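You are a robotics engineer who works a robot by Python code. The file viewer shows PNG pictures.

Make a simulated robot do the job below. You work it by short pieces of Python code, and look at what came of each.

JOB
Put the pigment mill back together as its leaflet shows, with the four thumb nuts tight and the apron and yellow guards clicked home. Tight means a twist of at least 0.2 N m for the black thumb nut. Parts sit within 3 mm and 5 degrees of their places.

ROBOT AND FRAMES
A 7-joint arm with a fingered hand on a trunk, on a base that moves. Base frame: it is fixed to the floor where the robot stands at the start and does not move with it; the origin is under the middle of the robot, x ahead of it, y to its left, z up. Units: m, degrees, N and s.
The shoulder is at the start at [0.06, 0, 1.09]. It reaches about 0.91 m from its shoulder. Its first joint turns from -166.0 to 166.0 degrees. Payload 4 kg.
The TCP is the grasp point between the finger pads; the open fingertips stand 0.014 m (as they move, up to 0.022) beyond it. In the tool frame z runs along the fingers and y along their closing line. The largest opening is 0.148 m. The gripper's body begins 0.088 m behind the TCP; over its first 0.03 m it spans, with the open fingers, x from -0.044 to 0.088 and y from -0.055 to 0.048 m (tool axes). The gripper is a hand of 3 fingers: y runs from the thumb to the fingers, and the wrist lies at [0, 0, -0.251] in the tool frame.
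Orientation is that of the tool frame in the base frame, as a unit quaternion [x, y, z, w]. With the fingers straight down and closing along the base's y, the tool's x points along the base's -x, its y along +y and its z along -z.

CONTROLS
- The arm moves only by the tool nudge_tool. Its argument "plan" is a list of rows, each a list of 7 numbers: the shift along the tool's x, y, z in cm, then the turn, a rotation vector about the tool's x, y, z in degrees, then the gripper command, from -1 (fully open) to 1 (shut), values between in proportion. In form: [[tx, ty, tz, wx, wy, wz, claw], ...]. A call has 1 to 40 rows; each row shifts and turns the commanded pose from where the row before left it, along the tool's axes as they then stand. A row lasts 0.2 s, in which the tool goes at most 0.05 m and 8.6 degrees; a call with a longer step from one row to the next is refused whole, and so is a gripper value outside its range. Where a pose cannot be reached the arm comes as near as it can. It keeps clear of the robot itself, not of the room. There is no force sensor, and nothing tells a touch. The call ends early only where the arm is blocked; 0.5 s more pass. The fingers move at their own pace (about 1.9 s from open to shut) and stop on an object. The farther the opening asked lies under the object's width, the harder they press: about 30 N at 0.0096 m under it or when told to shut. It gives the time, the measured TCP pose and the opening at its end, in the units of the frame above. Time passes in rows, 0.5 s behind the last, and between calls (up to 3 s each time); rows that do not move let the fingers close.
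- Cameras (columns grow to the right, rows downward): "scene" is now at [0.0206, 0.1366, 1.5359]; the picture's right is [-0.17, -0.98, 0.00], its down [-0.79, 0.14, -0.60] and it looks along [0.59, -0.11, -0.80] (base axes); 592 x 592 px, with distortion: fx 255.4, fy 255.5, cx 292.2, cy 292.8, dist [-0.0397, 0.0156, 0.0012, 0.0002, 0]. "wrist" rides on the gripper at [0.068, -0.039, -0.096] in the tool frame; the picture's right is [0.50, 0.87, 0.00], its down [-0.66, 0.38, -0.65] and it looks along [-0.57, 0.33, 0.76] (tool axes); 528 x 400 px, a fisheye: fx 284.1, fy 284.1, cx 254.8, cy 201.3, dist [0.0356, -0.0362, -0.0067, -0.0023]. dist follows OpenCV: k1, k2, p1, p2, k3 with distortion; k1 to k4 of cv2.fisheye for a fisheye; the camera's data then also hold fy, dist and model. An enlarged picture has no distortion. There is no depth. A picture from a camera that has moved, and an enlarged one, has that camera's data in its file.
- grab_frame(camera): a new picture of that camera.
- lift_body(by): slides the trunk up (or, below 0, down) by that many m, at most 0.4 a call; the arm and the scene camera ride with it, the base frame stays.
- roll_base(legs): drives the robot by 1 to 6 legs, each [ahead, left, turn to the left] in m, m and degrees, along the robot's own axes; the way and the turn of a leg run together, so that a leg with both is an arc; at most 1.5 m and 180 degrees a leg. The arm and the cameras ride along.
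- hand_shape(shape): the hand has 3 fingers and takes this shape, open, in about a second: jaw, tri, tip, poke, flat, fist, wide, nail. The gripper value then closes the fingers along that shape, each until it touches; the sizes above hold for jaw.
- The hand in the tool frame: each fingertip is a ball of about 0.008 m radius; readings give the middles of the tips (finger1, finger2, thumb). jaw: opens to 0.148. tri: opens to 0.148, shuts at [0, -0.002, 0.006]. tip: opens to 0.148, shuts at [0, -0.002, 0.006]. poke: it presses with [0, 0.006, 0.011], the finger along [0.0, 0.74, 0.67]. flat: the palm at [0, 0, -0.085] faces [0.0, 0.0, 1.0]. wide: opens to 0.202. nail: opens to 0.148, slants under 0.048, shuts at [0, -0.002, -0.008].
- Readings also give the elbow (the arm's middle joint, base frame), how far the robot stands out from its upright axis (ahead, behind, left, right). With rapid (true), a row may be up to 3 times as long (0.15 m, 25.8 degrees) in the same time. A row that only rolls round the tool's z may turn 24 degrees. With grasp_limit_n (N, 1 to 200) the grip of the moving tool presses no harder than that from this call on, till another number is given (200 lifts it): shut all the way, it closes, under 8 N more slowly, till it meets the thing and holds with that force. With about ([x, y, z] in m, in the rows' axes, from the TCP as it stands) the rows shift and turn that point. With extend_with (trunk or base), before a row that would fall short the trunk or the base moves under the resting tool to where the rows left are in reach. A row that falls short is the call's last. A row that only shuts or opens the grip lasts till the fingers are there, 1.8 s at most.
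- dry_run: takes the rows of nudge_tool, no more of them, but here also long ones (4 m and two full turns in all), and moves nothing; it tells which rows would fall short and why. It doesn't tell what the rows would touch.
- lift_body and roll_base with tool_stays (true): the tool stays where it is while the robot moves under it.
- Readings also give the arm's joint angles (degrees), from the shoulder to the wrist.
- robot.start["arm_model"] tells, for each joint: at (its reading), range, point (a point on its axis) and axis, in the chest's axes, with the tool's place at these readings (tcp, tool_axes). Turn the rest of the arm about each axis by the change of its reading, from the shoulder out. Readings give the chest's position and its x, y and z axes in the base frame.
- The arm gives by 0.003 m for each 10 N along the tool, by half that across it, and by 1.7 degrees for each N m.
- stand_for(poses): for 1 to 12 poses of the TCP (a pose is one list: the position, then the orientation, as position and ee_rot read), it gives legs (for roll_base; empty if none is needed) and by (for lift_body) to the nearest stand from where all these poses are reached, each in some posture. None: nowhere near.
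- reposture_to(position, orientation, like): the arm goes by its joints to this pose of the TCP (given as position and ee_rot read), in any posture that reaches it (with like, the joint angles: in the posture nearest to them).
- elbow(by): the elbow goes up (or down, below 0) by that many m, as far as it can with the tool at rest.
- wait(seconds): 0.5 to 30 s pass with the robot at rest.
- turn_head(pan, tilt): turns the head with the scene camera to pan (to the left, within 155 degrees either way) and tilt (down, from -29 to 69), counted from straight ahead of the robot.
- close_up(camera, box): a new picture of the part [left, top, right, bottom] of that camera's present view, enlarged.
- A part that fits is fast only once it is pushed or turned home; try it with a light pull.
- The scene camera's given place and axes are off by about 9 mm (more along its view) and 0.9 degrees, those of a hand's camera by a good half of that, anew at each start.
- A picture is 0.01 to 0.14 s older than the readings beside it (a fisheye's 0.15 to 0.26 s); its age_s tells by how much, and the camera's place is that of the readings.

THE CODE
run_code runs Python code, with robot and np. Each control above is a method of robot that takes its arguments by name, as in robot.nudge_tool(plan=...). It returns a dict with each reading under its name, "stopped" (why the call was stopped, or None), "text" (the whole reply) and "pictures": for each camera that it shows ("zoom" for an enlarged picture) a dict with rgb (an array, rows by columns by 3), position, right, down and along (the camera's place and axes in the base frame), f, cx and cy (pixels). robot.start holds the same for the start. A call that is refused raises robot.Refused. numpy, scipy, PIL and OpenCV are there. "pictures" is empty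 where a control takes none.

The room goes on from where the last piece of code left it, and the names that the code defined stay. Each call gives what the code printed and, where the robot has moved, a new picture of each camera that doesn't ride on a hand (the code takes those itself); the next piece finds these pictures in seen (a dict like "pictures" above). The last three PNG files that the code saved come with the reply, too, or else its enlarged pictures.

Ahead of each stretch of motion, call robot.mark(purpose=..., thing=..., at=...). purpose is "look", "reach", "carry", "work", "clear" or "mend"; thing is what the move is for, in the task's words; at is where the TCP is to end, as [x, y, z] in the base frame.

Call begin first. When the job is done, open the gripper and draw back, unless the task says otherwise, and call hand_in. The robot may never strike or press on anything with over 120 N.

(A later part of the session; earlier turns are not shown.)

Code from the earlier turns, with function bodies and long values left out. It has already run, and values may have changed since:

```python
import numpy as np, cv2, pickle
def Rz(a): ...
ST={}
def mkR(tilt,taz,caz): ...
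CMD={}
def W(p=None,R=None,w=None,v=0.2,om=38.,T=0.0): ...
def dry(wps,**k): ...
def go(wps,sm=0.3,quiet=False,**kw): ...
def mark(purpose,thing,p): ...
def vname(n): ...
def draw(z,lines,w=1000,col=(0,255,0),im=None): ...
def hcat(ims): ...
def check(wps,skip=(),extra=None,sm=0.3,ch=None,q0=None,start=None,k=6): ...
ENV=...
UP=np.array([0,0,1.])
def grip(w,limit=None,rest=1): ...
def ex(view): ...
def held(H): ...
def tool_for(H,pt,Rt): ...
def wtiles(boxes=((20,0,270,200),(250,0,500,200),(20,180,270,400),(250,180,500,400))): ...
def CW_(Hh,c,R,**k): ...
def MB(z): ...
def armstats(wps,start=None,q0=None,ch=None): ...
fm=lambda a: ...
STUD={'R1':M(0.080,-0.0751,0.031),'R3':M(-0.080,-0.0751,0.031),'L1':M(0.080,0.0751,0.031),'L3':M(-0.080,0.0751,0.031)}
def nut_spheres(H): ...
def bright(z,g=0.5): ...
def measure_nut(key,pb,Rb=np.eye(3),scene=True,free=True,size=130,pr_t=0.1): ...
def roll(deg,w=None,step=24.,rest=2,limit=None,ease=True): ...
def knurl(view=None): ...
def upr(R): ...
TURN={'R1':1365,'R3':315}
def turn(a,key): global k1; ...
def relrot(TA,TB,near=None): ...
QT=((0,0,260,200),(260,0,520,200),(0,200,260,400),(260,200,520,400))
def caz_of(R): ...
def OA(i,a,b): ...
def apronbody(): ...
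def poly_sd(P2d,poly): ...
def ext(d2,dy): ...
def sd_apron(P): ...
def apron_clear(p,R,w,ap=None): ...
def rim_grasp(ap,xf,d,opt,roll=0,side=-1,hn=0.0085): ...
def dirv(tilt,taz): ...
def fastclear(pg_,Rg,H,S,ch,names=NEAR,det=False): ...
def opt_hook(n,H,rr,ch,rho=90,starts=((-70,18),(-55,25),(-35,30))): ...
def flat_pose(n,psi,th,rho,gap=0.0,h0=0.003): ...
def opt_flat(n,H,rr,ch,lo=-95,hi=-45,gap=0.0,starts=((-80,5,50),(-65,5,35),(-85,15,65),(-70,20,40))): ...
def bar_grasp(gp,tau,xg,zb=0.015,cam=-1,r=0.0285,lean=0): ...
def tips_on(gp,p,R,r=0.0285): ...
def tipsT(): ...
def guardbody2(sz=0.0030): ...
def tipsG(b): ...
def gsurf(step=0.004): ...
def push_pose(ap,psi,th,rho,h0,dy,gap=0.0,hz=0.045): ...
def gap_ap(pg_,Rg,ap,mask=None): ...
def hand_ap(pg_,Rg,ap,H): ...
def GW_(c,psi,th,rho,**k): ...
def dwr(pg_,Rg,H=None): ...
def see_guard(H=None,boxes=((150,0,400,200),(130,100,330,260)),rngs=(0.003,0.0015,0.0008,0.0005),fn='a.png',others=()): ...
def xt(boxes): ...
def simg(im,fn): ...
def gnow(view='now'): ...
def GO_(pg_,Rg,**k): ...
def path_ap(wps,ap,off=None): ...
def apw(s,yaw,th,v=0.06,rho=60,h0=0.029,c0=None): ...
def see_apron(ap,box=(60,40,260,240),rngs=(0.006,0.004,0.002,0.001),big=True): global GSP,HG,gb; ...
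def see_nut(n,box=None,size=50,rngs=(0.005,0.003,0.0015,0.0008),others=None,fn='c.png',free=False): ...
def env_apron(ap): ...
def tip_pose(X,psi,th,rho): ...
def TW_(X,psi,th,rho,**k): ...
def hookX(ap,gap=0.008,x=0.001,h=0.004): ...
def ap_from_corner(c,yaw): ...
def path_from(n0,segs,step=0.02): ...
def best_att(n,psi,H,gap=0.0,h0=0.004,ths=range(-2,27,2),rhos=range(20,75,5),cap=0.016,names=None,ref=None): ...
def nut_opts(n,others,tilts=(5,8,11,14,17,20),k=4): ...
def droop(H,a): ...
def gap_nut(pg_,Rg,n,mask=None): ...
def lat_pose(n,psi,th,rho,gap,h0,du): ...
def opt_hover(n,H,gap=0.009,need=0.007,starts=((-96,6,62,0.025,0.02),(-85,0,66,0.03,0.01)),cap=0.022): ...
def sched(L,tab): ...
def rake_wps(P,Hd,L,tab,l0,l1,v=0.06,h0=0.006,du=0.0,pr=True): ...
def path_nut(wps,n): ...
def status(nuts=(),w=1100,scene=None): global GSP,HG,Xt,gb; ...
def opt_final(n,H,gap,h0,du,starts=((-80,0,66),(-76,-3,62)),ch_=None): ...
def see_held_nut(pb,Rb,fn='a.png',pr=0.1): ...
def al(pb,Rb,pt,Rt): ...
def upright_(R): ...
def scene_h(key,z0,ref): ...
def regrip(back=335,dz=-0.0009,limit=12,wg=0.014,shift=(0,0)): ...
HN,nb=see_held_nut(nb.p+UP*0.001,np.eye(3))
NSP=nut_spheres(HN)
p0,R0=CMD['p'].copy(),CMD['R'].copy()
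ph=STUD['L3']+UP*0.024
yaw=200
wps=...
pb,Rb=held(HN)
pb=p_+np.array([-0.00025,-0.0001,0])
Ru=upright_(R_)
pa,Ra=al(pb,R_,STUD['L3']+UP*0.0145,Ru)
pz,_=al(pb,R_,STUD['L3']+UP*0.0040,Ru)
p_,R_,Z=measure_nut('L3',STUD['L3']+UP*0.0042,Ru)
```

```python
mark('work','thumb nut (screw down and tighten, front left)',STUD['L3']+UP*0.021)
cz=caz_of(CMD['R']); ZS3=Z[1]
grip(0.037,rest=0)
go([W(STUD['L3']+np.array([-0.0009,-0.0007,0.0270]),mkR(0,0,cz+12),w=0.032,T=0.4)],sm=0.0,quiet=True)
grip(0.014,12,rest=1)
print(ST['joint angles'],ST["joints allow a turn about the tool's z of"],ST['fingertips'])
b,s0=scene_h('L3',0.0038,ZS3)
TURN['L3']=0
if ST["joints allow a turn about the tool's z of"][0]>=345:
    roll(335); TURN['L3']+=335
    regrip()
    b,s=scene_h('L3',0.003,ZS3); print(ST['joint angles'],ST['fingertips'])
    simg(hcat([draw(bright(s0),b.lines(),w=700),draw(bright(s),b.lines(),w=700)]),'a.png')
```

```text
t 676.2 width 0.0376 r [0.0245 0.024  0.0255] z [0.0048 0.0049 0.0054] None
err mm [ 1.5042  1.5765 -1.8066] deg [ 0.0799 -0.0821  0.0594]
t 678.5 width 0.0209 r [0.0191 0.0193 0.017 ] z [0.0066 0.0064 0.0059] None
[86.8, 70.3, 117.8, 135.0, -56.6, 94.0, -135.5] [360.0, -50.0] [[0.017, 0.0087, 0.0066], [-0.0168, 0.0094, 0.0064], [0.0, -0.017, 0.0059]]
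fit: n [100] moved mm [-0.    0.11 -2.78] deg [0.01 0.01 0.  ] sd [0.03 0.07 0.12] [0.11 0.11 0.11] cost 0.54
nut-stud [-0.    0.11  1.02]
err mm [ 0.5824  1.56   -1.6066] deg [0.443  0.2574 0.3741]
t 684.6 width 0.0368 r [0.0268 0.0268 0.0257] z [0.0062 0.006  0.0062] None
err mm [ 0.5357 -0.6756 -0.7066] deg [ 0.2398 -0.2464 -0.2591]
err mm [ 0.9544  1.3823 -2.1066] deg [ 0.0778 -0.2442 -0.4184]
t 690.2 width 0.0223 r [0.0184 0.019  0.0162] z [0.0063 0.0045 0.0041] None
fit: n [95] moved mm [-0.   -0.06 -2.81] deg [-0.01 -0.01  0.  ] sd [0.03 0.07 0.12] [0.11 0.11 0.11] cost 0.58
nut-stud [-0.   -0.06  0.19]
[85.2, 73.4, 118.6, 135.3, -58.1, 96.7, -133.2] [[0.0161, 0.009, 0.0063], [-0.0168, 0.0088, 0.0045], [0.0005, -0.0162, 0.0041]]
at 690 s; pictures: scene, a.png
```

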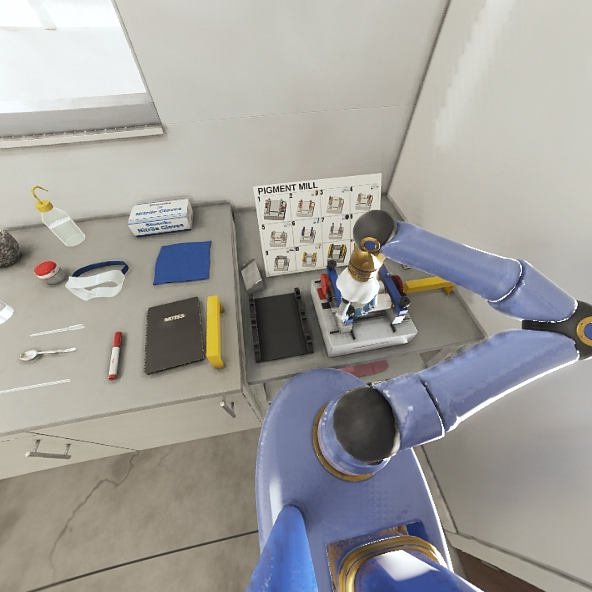

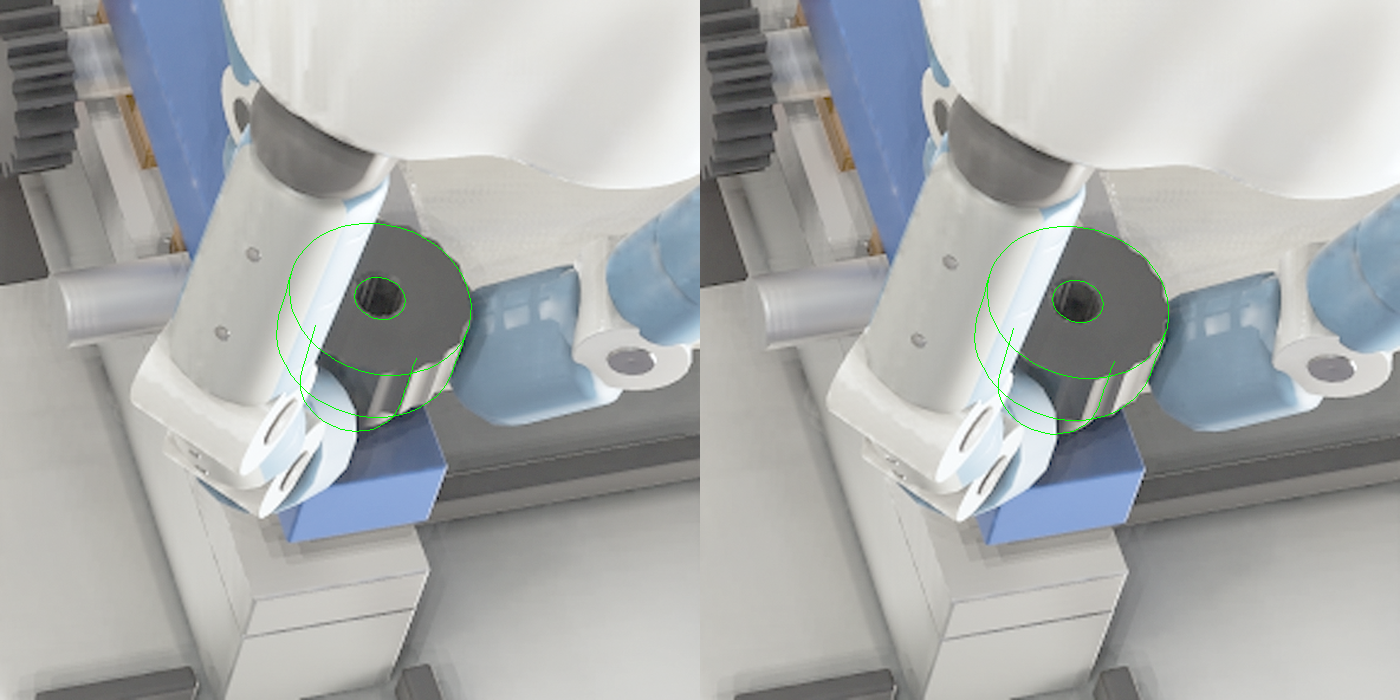

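```python
for k in range(2):
    roll(335); TURN['L3']+=335
    regrip()
    b,s=scene_h('L3',-0.0007-0.0009*k,ZS3); print(TURN,ST['fingertips'])
roll(335); TURN['L3']+=335
k1=knurl(); ex(vname(k1['name']))
print(ST['joint angles'],ST["joints allow a turn about the tool's z of"],ST['fingertips'],(CMD['p']-STUD['L3'])*1000)
print(QT)
simg(draw(bright(k1),[],800),'a.png')
```

```text
err mm [ 1.0672 -0.0694 -3.5066] deg [ 0.1587  0.0329 -0.4983]
t 695.1 width 0.0373 r [0.0272 0.0257 0.0255] z [0.007  0.0066 0.0065] None
err mm [ 1.2102  1.6364 -1.0066] deg [-0.0821 -0.0799  0.1541]
err mm [ 1.1122  1.6563 -0.2066] deg [ 0.0799 -0.0821  0.0594]
t 700.8 width 0.0226 r [0.0174 0.0176 0.018 ] z [0.0047 0.0042 0.0054] None
fit: n [106] moved mm [0.   0.18 0.08] deg [ 0.01  0.   -0.  ] sd [0.03 0.07 0.12] [0.11 0.11 0.11] cost 0.55
nut-stud [ 0.    0.18 -0.62]
{'R1': 1475, 'R3': 1611, 'L1': 1315, 'L3': 670} [[0.0151, 0.0087, 0.0047], [-0.0149, 0.0093, 0.0042], [0.0005, -0.018, 0.0054]]
err mm [ 0.232   2.3456 -2.8066] deg [0.0629 0.0958 0.1188]
t 706.9 width 0.0366 r [0.026  0.0264 0.0259] z [0.0063 0.0059 0.0044] None
err mm [ 1.074   1.9702 -1.9066] deg [ 0.0777 -0.2441  0.3133]
err mm [ 0.604   2.1679 -3.4066] deg [ 0.1576 -0.3262 -0.0998]
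t 713.2 width 0.0218 r [0.0185 0.018  0.0175] z [0.0054 0.0045 0.0057] None
fit: n [104] moved mm [ 0.   -0.06 -0.23] deg [-0.01  0.   -0.  ] sd [0.03 0.07 0.12] [0.11 0.11 0.11] cost 0.54
nut-stud [ 0.   -0.06 -1.83]
{'R1': 1475, 'R3': 1611, 'L1': 1315, 'L3': 1005} [[0.0156, 0.01, 0.0054], [-0.0152, 0.0096, 0.0045], [-0.0003, -0.0175, 0.0057]]
err mm [ 0.5624  1.462  -2.5066] deg [ 0.2214  0.1287 -0.3492]
exact-cmd mm [-0.24 -0.13 -2.48] deg [ 0.17  0.26 -0.34]
[133.9, 13.6, 126.0, 135.1, -13.3, 54.0, 146.4] [30.0, -360.0] [[0.0159, 0.0089, 0.005], [-0.0153, 0.0092, 0.006], [-0.0003, -0.0175, 0.0057]] [-0.9 -0.7 24.3]
((0, 0, 260, 200), (260, 0, 520, 200), (0, 200, 260, 400), (260, 200, 520, 400))
at 717 s; pictures: scene, a.png
```

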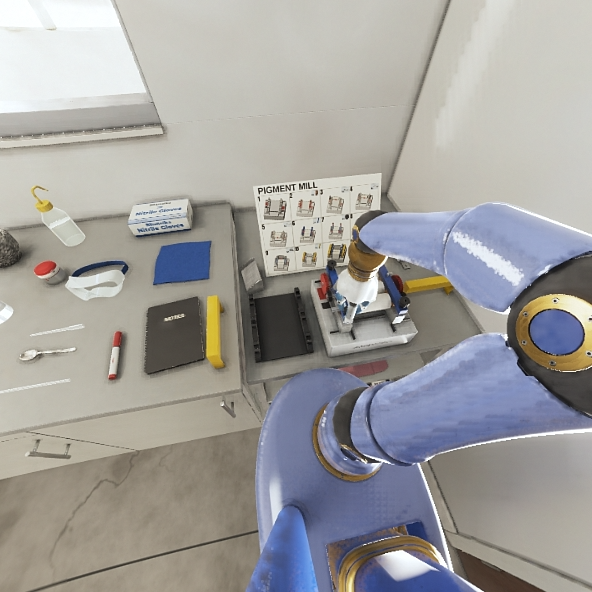

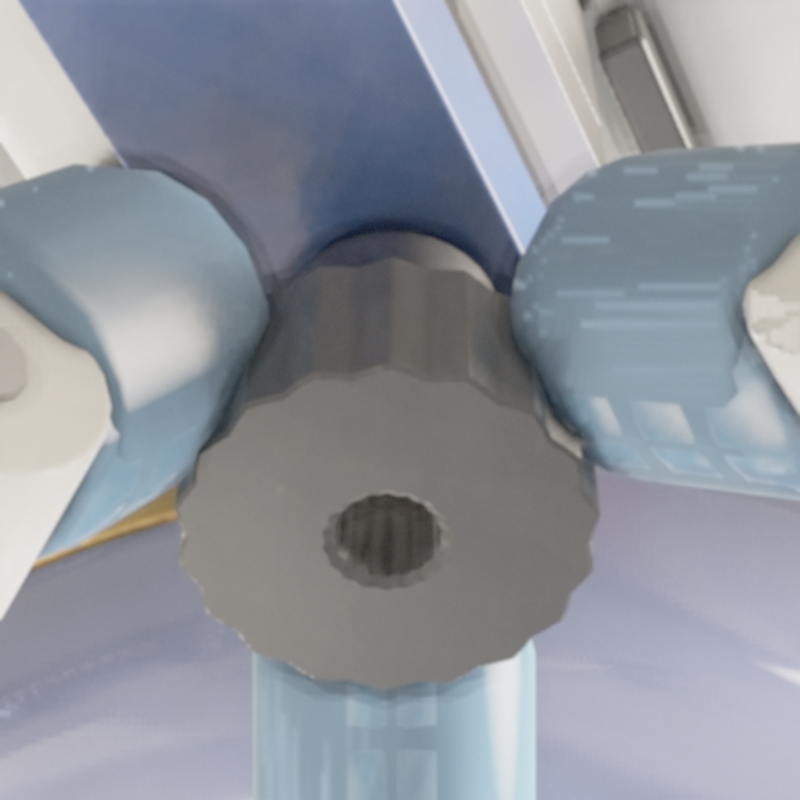

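```python
regrip(back=320,dz=-0.0033,limit=21,wg=0.010)
k1=knurl(); ex(vname(k1['name'])); print(ST['fingertips'])
turn(90,'L3')
```

```text
t 718.4 width 0.0352 r [0.026  0.0264 0.0274] z [0.0058 0.0061 0.0057] None
err mm [ 1.0757  2.4801 -1.1066] deg [ 0.1604 -0.0233 -0.1249]
err mm [ 1.3862  1.4985 -2.8066] deg [ 0.1604 -0.0233 -0.1249]
t 723.9 width 0.0244 r [0.0174 0.0174 0.0172] z [0.0045 0.0045 0.0036] None
exact-cmd mm [-0.33  1.63 -2.34] deg [ 0.01  0.1  -0.05]
[[0.0148, 0.0092, 0.0045], [-0.0153, 0.0082, 0.0045], [0.0006, -0.0172, 0.0036]]
err mm [ 1.7566  0.8108 -2.4066] deg [-0.     -0.      0.2036]
exact-cmd mm [ 2.46  1.96 -2.84] deg [ 0.1 -0.   0.1]
[96.0, 52.3, 112.4, 135.5, -48.7, 77.0, -42.7] [[0.015, 0.0085, 0.0047], [-0.0142, 0.0076, 0.0048], [0.0007, -0.0174, 0.0053]] {'R1': 1475, 'R3': 1611, 'L1': 1315, 'L3': 1430}
at 726 s; pictures: scene, b.png
```

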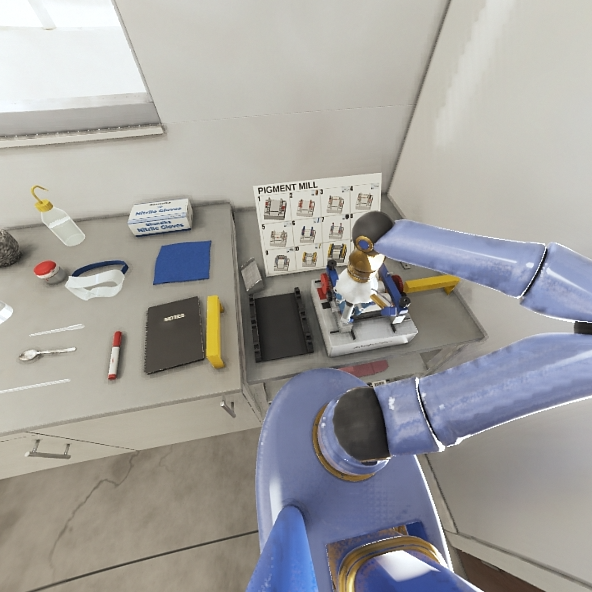

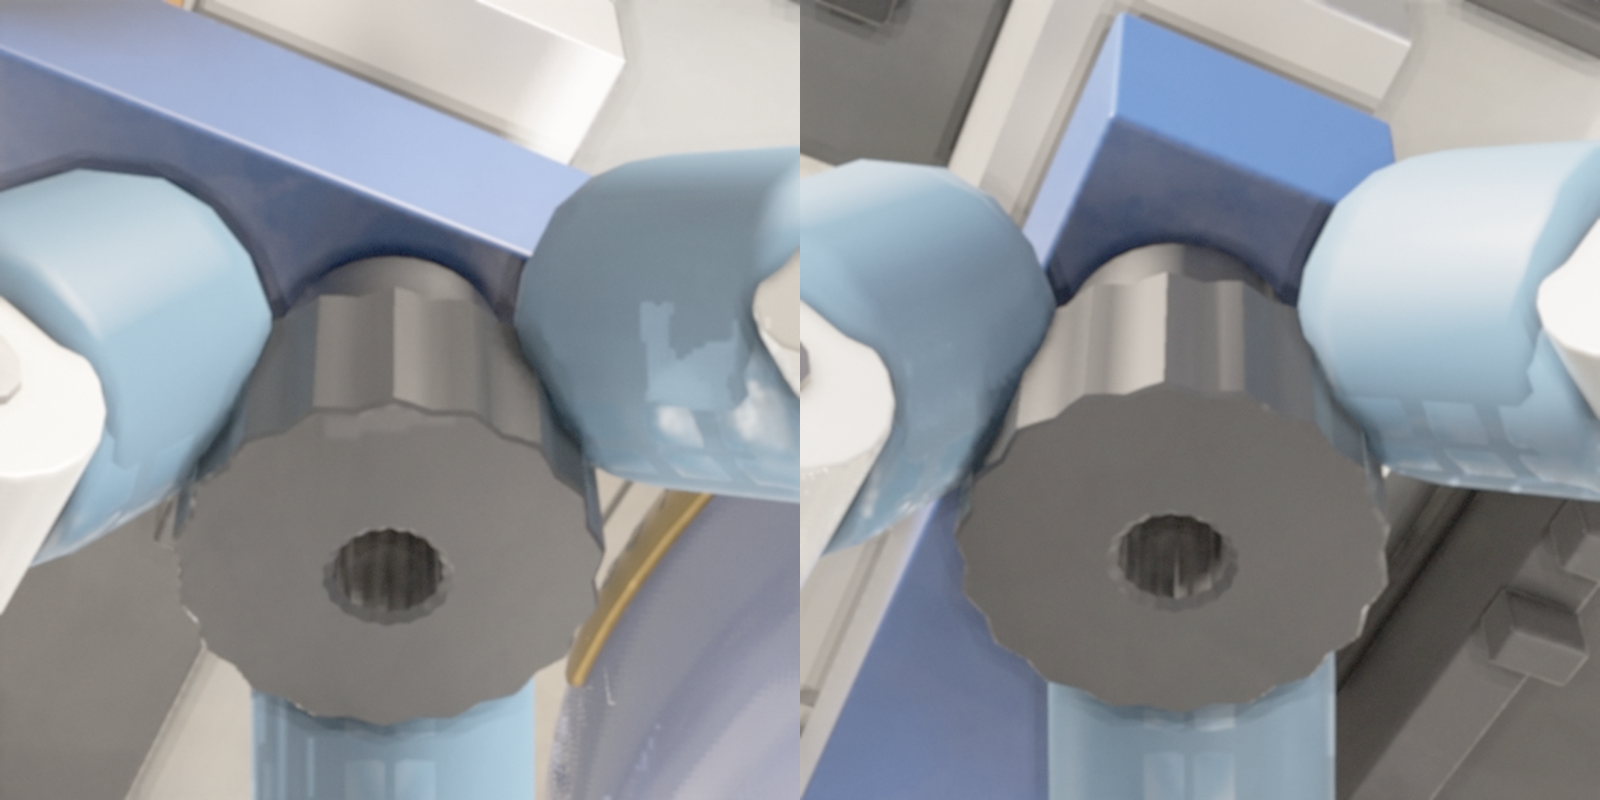

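```python
turn(40,'L3')
```

```text
err mm [ 1.9526  0.771  -2.5066] deg [ 0.1553  0.0466 -0.0557]
exact-cmd mm [ 2.09  1.24 -2.68] deg [ 0.13  0.02 -0.15]
[102.0, 41.5, 111.2, 135.5, -41.5, 68.3, -11.4] [[0.0138, 0.0093, 0.0046], [-0.0149, 0.0086, 0.0053], [0.0007, -0.0174, 0.0053]] {'R1': 1475, 'R3': 1611, 'L1': 1315, 'L3': 1470}
at 727 s; pictures: scene, b.png
```

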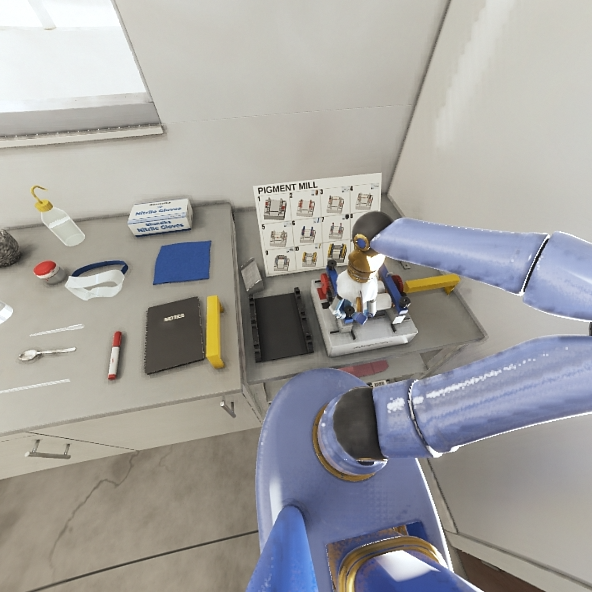

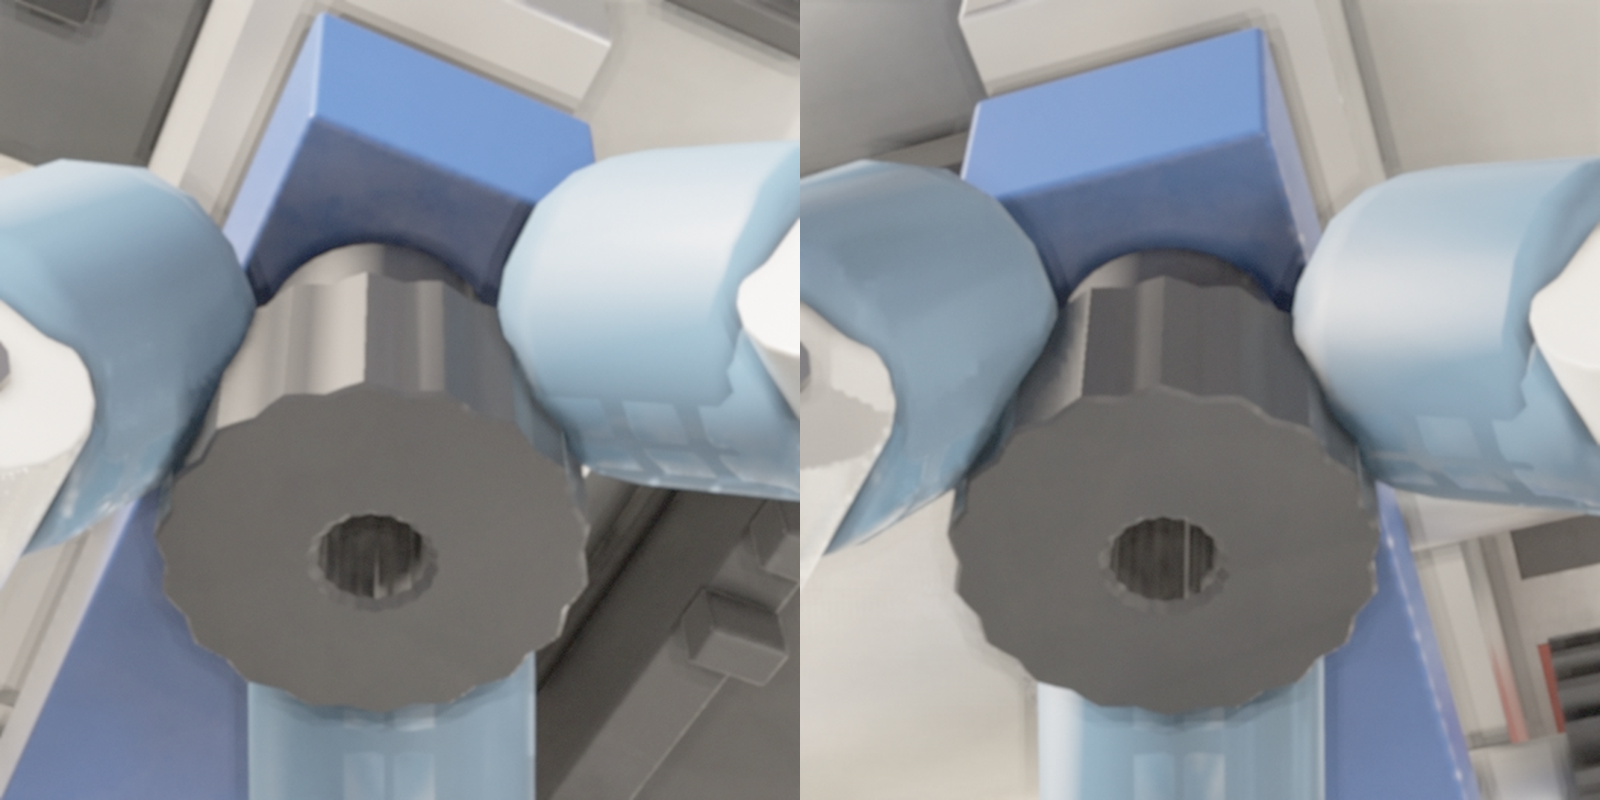

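```python
turn(50,'L3')
```

```text
err mm [ 0.8963  1.5982 -3.2066] deg [-0.1604  0.0233 -0.2867]
exact-cmd mm [ 2.57 -0.32 -2.88] deg [-0.1   0.01 -0.26]
[111.4, 27.9, 112.2, 135.5, -30.2, 59.6, 25.2] [[0.0153, 0.0092, 0.0051], [-0.0137, 0.0074, 0.0057], [0.0007, -0.0174, 0.0053]] {'R1': 1475, 'R3': 1611, 'L1': 1315, 'L3': 1520}
at 728 s; pictures: scene, b.png
```

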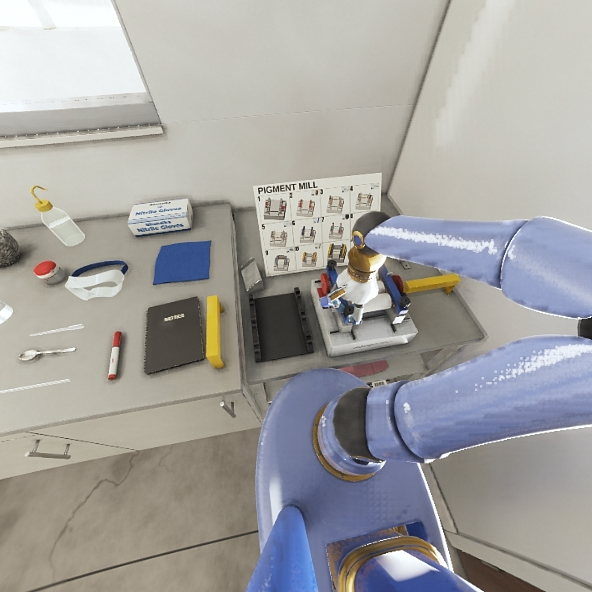

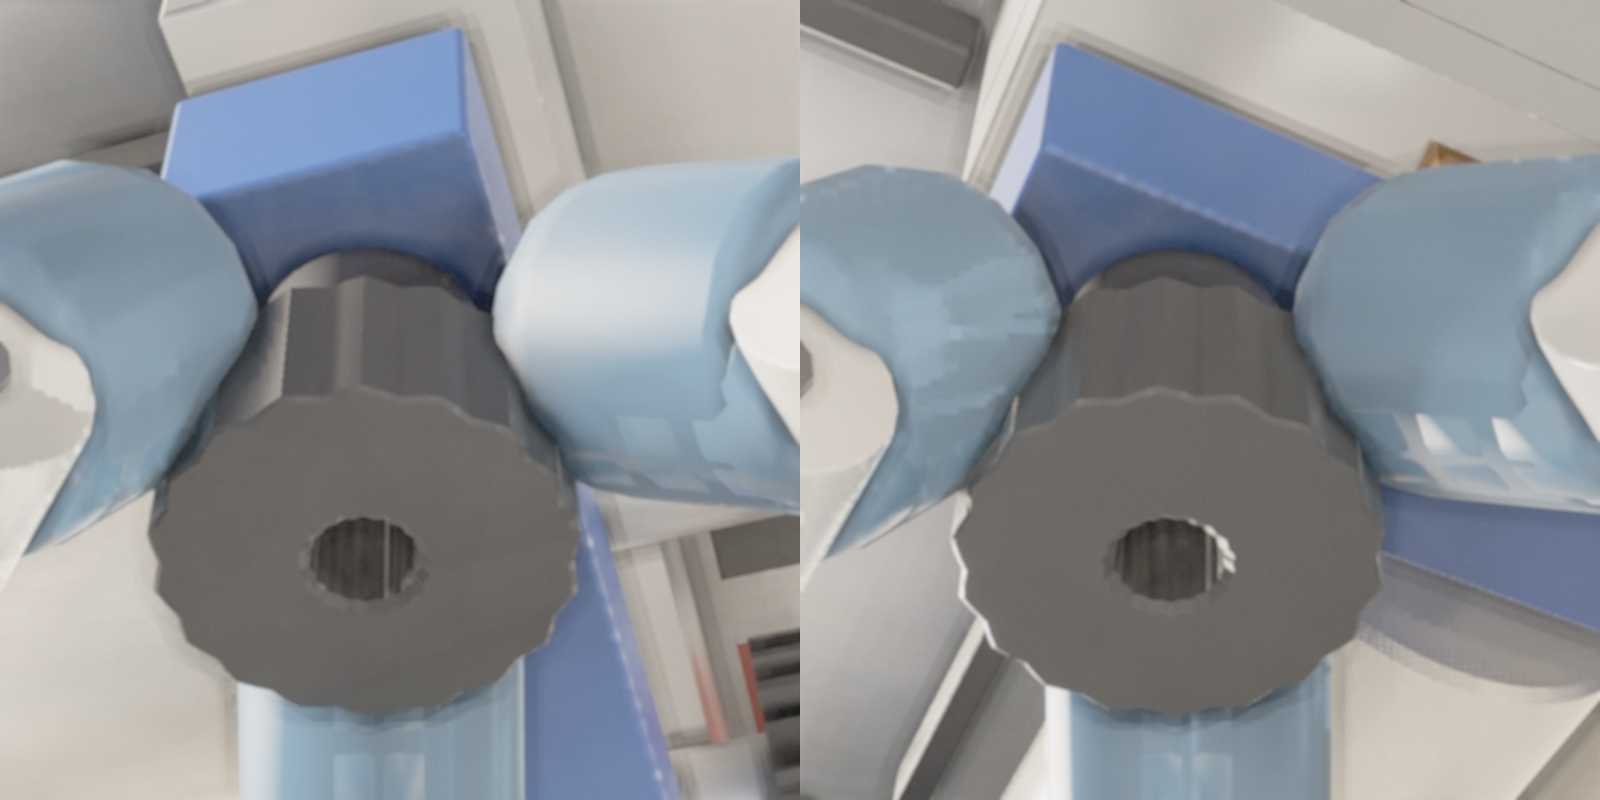

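```python
turn(40,'L3')
```

```text
err mm [ 0.8115 -0.3235 -4.0066] deg [ 0.1427 -0.0768  0.0132]
exact-cmd mm [ 1.98 -0.31 -3.12] deg [ 0.19 -0.17 -0.11]
[121.1, 19.8, 116.7, 135.6, -21.4, 55.4, 54.8] [[0.0146, 0.0069, 0.0054], [-0.0138, 0.0086, 0.0046], [0.0007, -0.0174, 0.0053]] {'R1': 1475, 'R3': 1611, 'L1': 1315, 'L3': 1560}
at 729 s; pictures: scene, b.png
```

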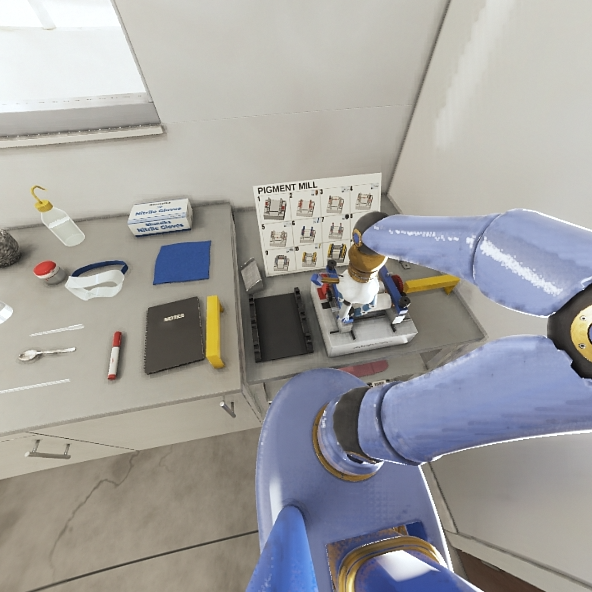

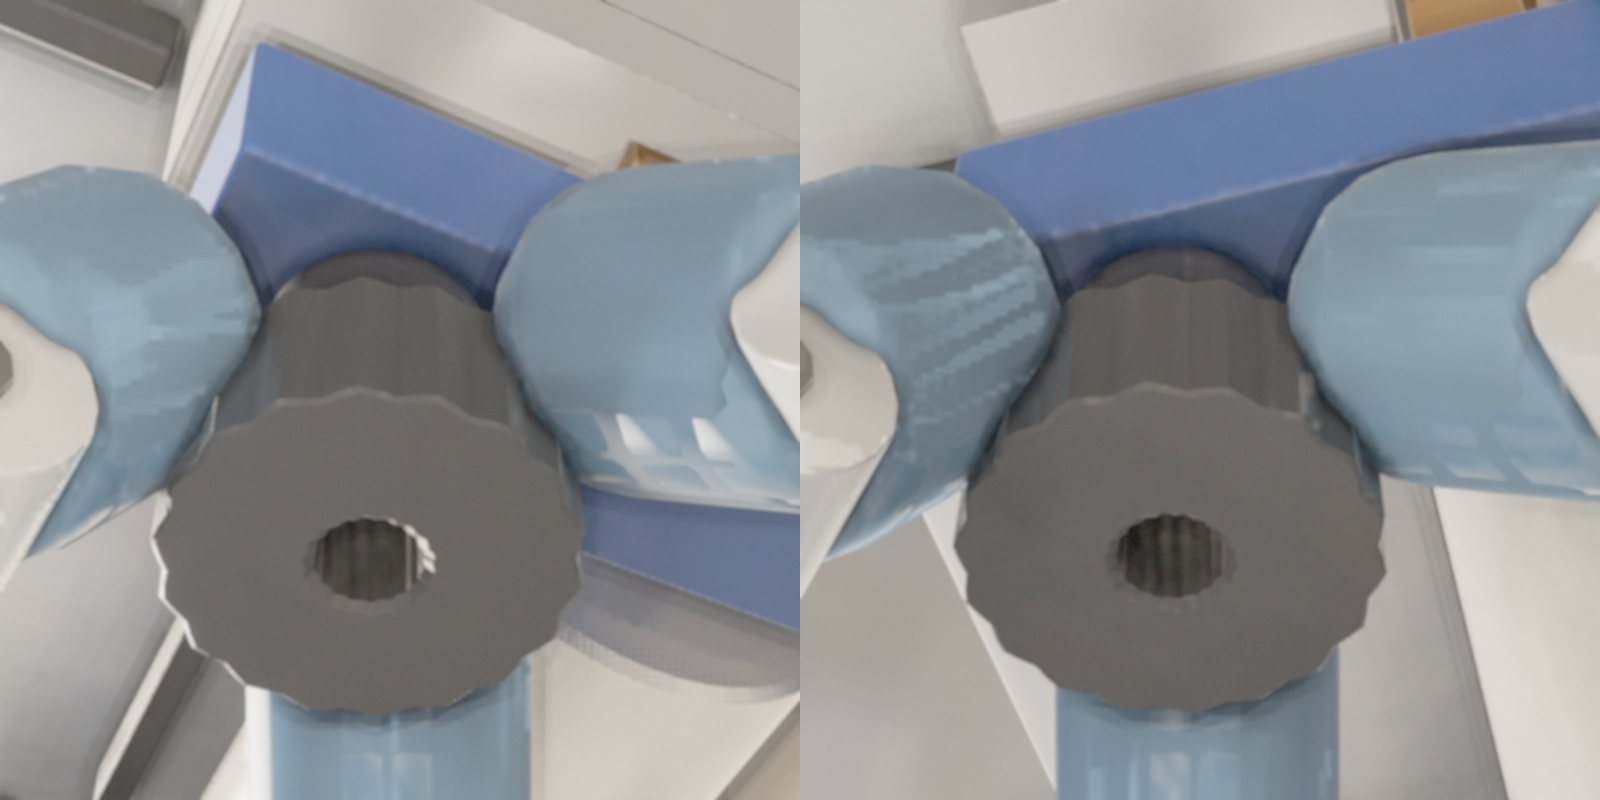

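```python
turn(25,'L3')
```

```text
err mm [ 0.8314 -0.2255 -4.6066] deg [-0.1228  0.1059  0.1273]
exact-cmd mm [ 1.9  -0.78 -3.44] deg [-0.16 -0.11 -0.02]
[127.9, 15.7, 121.3, 135.7, -16.8, 53.8, 74.7] [[0.0155, 0.0068, 0.004], [-0.0129, 0.0097, 0.0051], [0.0007, -0.0174, 0.0053]] {'R1': 1475, 'R3': 1611, 'L1': 1315, 'L3': 1585}
at 730 s; pictures: scene, b.png
```

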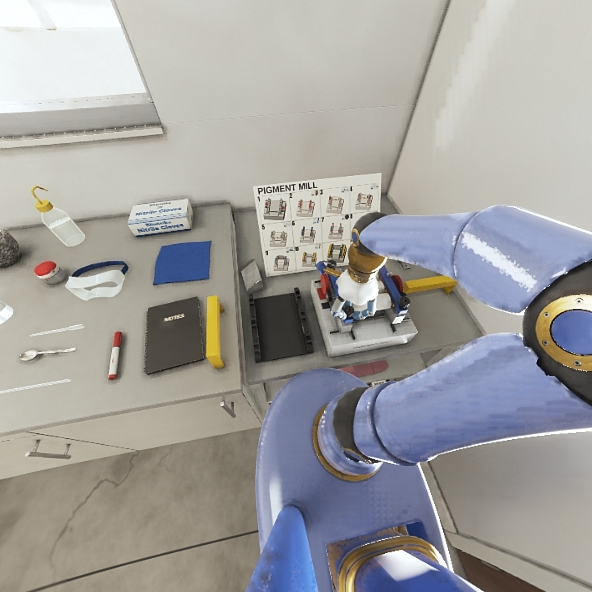

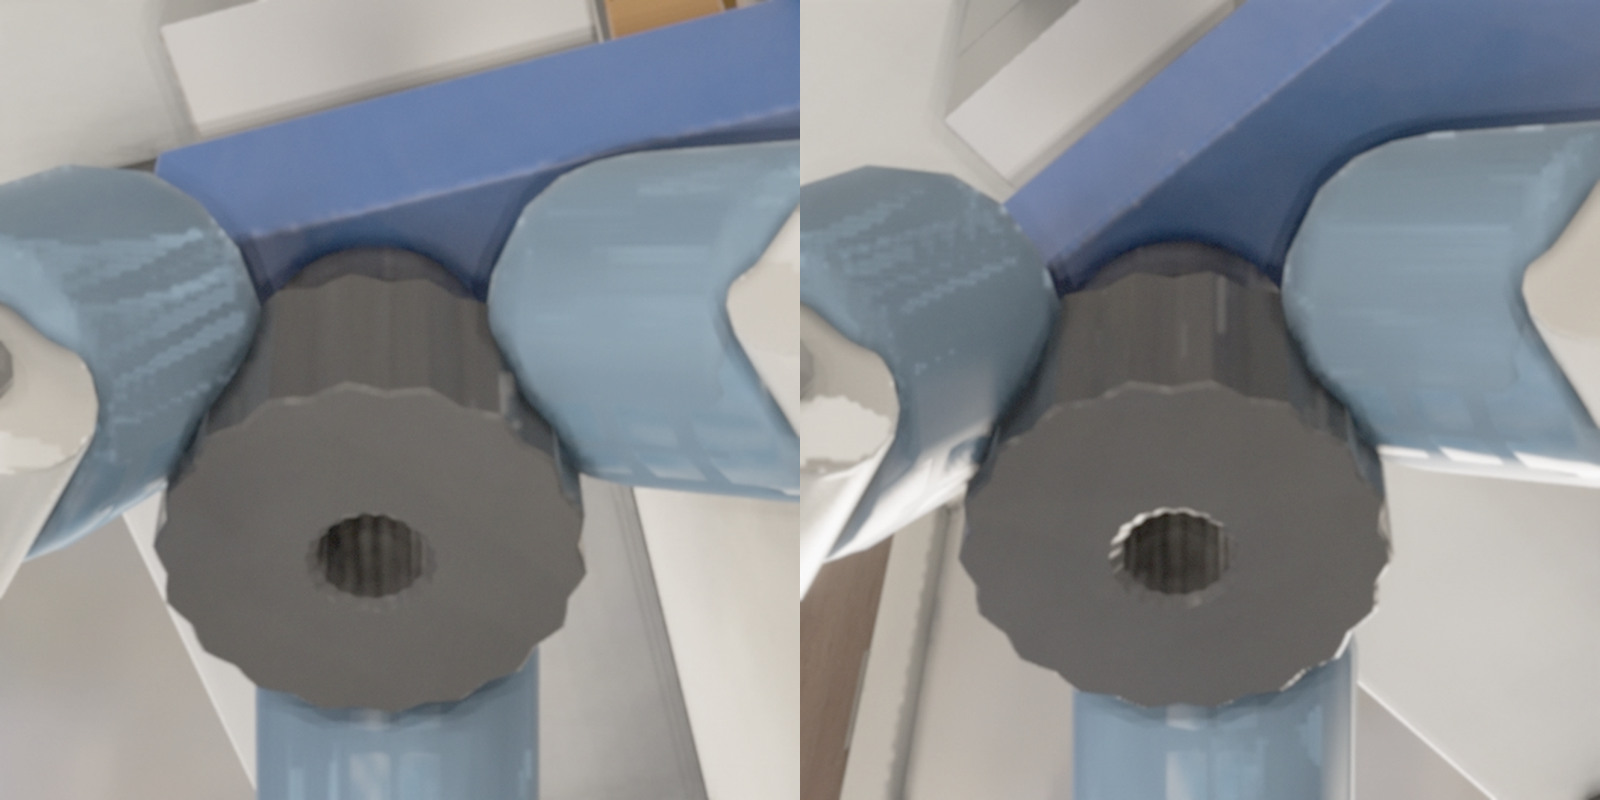

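```python
turn(25,'L3')
```

```text
err mm [-1.1666  0.4871 -2.7066] deg [0.1629 0.3238 0.318 ]
exact-cmd mm [-0.95  0.59 -2.32] deg [0.01 0.24 0.19]
[130.7, 14.7, 123.3, 135.7, -15.1, 53.7, 97.6] [[0.0162, 0.0059, 0.0047], [-0.0129, 0.0089, 0.0054], [0.0007, -0.0174, 0.0053]] {'R1': 1475, 'R3': 1611, 'L1': 1315, 'L3': 1610}
at 731 s; pictures: scene, b.png
```

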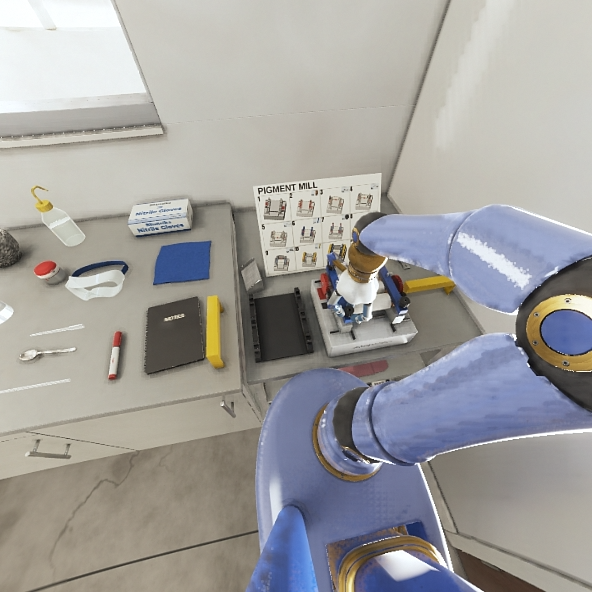

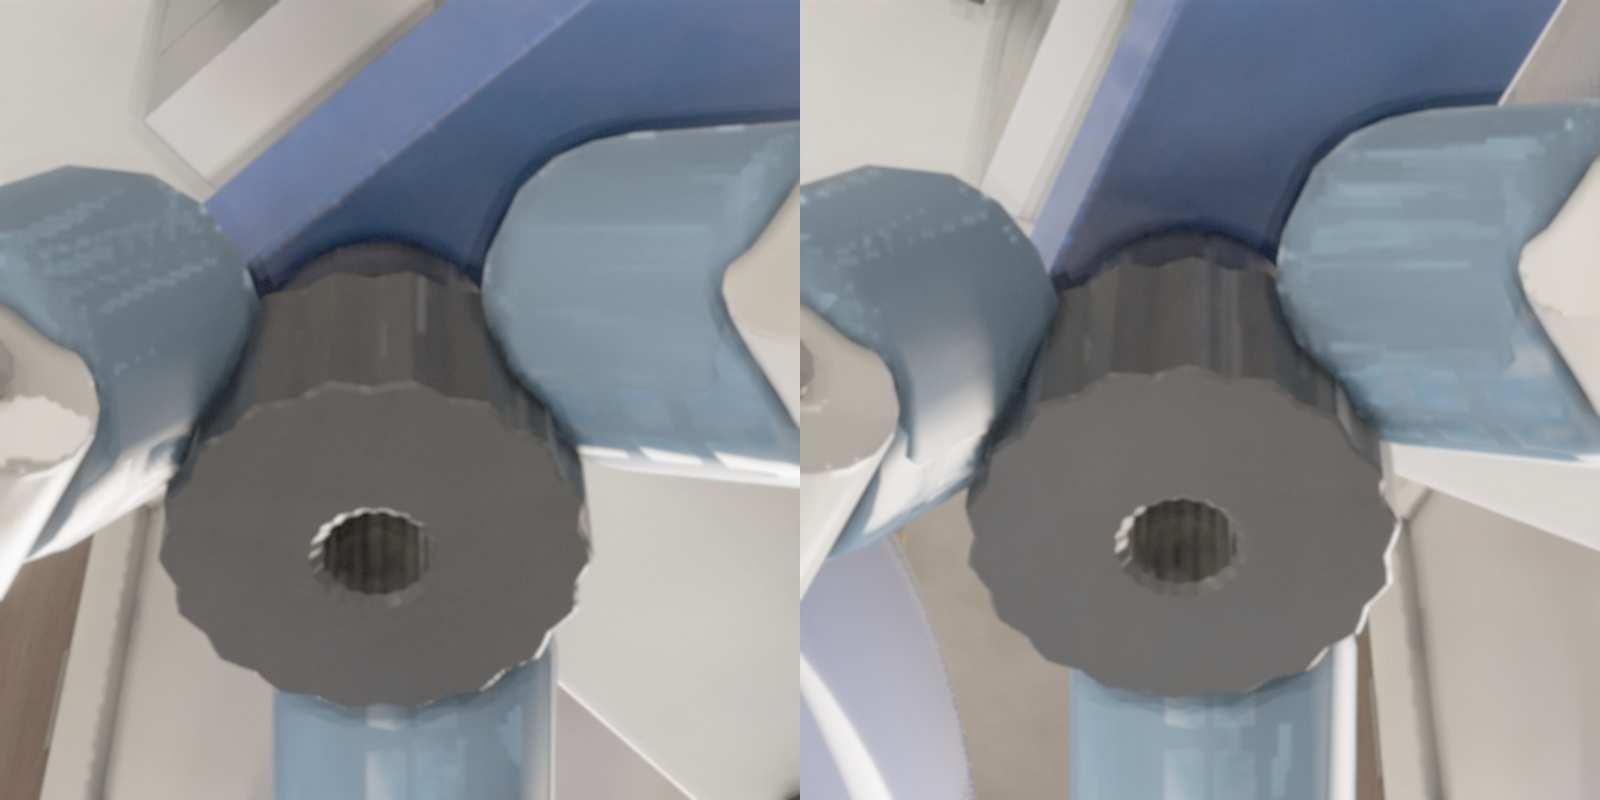

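```python
turn(25,'L3')
```

```text
err mm [-1.9256  2.2743 -4.0066] deg [0.0407 0.1072 0.1355]
exact-cmd mm [-0.12  2.03 -3.65] deg [0.07 0.12 0.24]
[133.0, 14.0, 125.5, 135.8, -14.1, 53.4, 121.9] [[0.0191, 0.0062, 0.0053], [-0.0146, 0.0049, 0.0036], [0.0, -0.0162, 0.0039]] {'R1': 1475, 'R3': 1611, 'L1': 1315, 'L3': 1635}
at 732 s; pictures: scene, b.png
```

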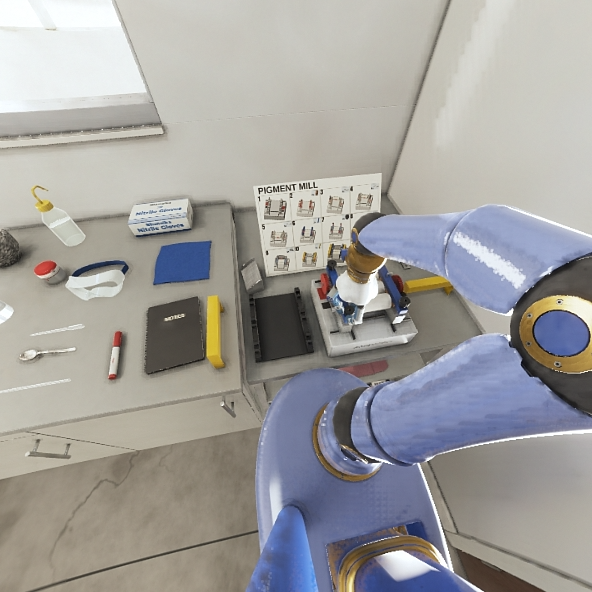

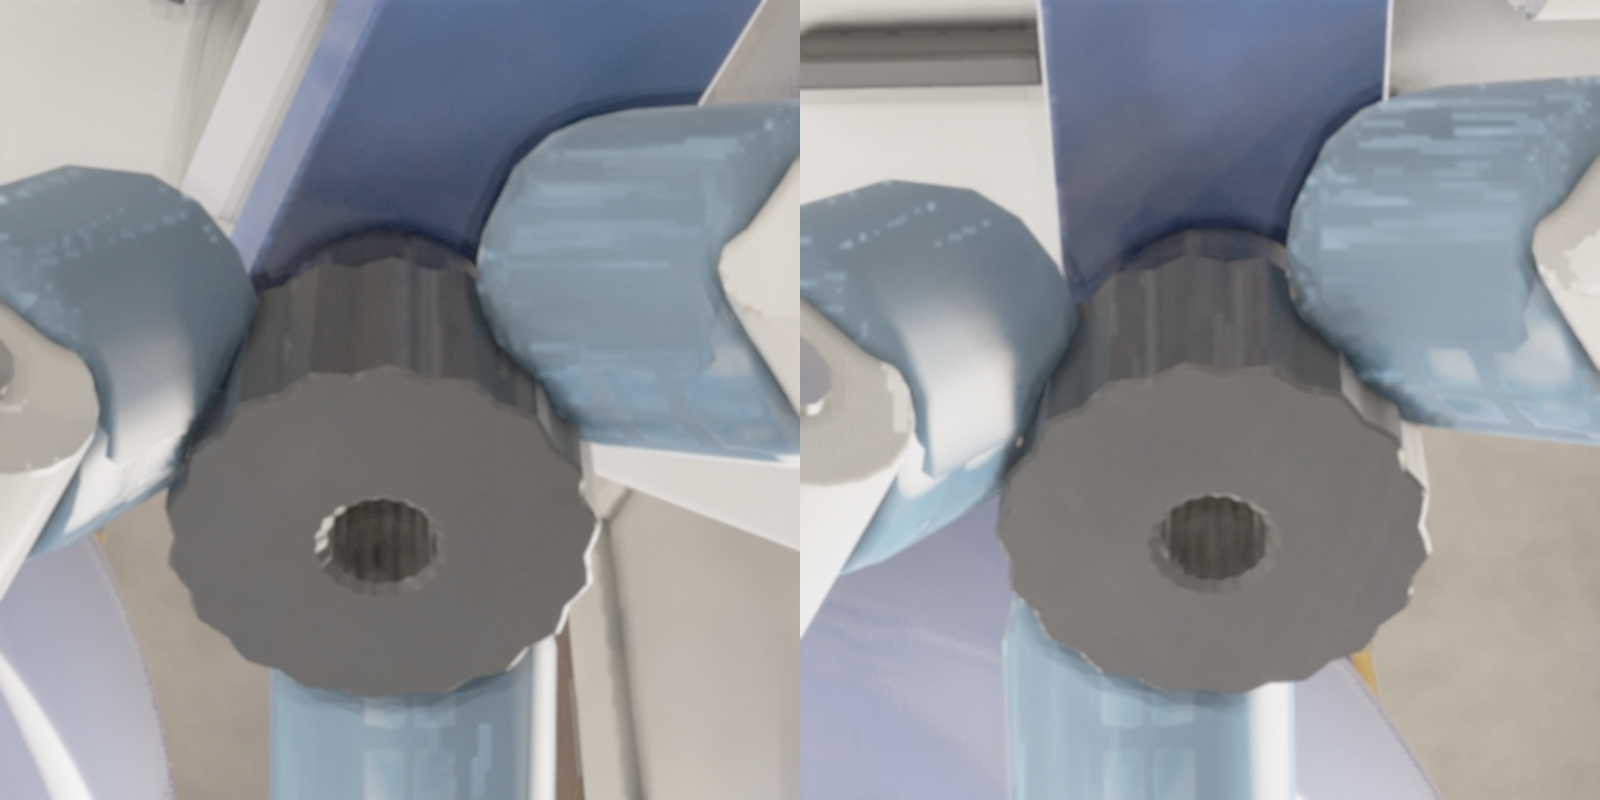

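```python
TW0=wtiles(QT); grip(0.039,rest=2); TW1=wtiles(QT); print(relrot(TW0,TW1))
```

```text
exact-cmd mm [-0.12  2.03 -3.65] deg [0.07 0.12 0.24]
t 734.3 width 0.0401 r [0.0274 0.027  0.0259] z [0.0057 0.0057 0.0063] None
exact-cmd mm [ 0.79  2.13 -2.29] deg [ 0.13 -0.14 -0.2 ]
n 418 shift mm [ 1.69 -1.13  2.04] deg [ 0.051 -0.227 -0.398] sd [0.005 0.008 0.003] med res 0.47 => twist N m 0.234
None
at 734 s; pictures: scene, 1918_zoom.png, 1919_zoom.png, 1920_zoom.png
```

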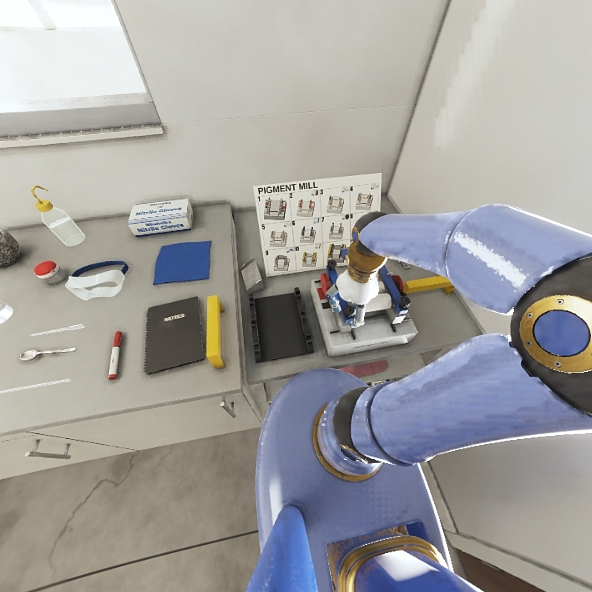

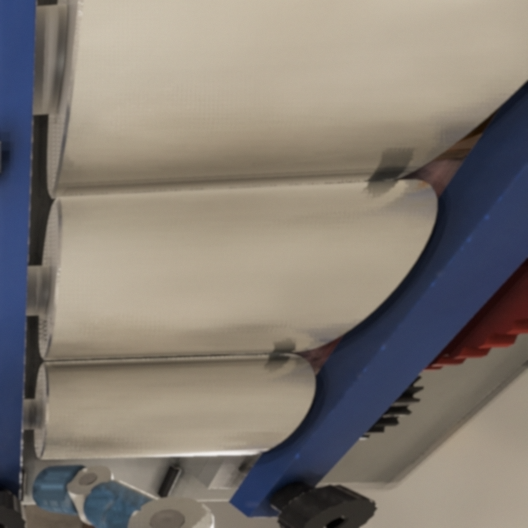

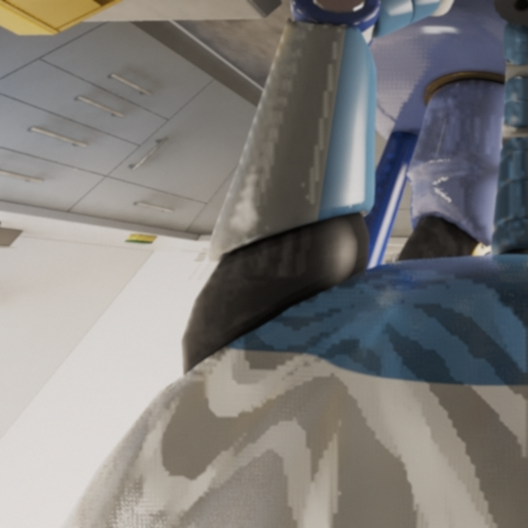

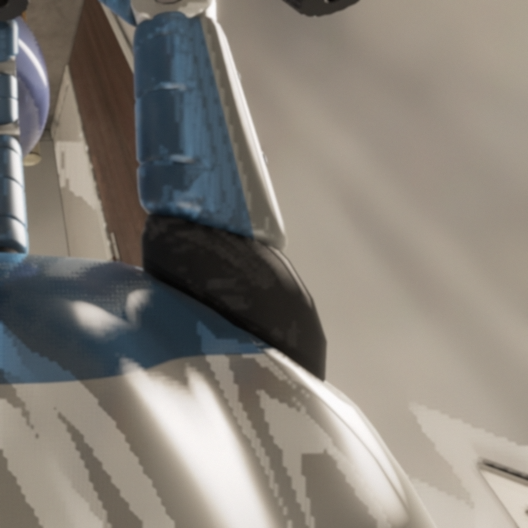

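```python
ENV['nutL3']=dict(ENV['nutR1'],c=STUD['L3']+UP*0.0125)
p0,R0=CMD['p'].copy(),CMD['R'].copy(); c0=caz_of(R0); print(c0)
pt=STUD['L1']+np.array([-0.0005,-0.0010,0.0212])
def vR(c): return mkR(0,0,c)
c1=c0+215
wps=[W(p0+UP*0.028,R0,v=0.15),W(p0*0.65+pt*0.35+UP*0.04,vR(c0+72),v=0.25,om=110),W(p0*0.3+pt*0.7+UP*0.04,vR(c0+145),v=0.25,om=110),W(pt+UP*0.028,vR(c1),v=0.25,om=110),W(pt,vR(c1),w=0.034,v=0.09)]
print(fm(armstats(wps))); print(check(wps,k=7,skip=('table',))); print(dry(wps))
```

```text
-0.050678128419986514
{'n': 14.0, 'err': 0.0, 'elv': -0.287, 'elz': 1.285, 'q2': 14.492, 'q4': 135.524, 'rate': 21.401, 'travel': 445.666, 'qend': array([ 66.,  55.,  91., 105., -55.,  82., -58.]), 'el': array([ 0.49, -0.29,  1.28])}
14 rows; ik err 0.0 mm q end [ 66.  55.  91. 105. -55.  82. -58.] | nutL1 3(f2@14), nutL3 5(th@0), rol_rear2 6(f1@14), capL 7(f1@14), studL1 12(f2@14), rol_front0 13(f1@0), studL3 15(th@0)
[ 65.8387  54.6824  90.8843 105.3512 -55.4925  81.8982 -57.5308]
14 rows: every row is in reach
fingertips at the last pose, as now bent (base frame): [[0.747, 0.049, 1.001], [0.794, 0.061, 1.001], [0.782, 0.016, 1.001]]
None
at 734 s; pictures: scene
```

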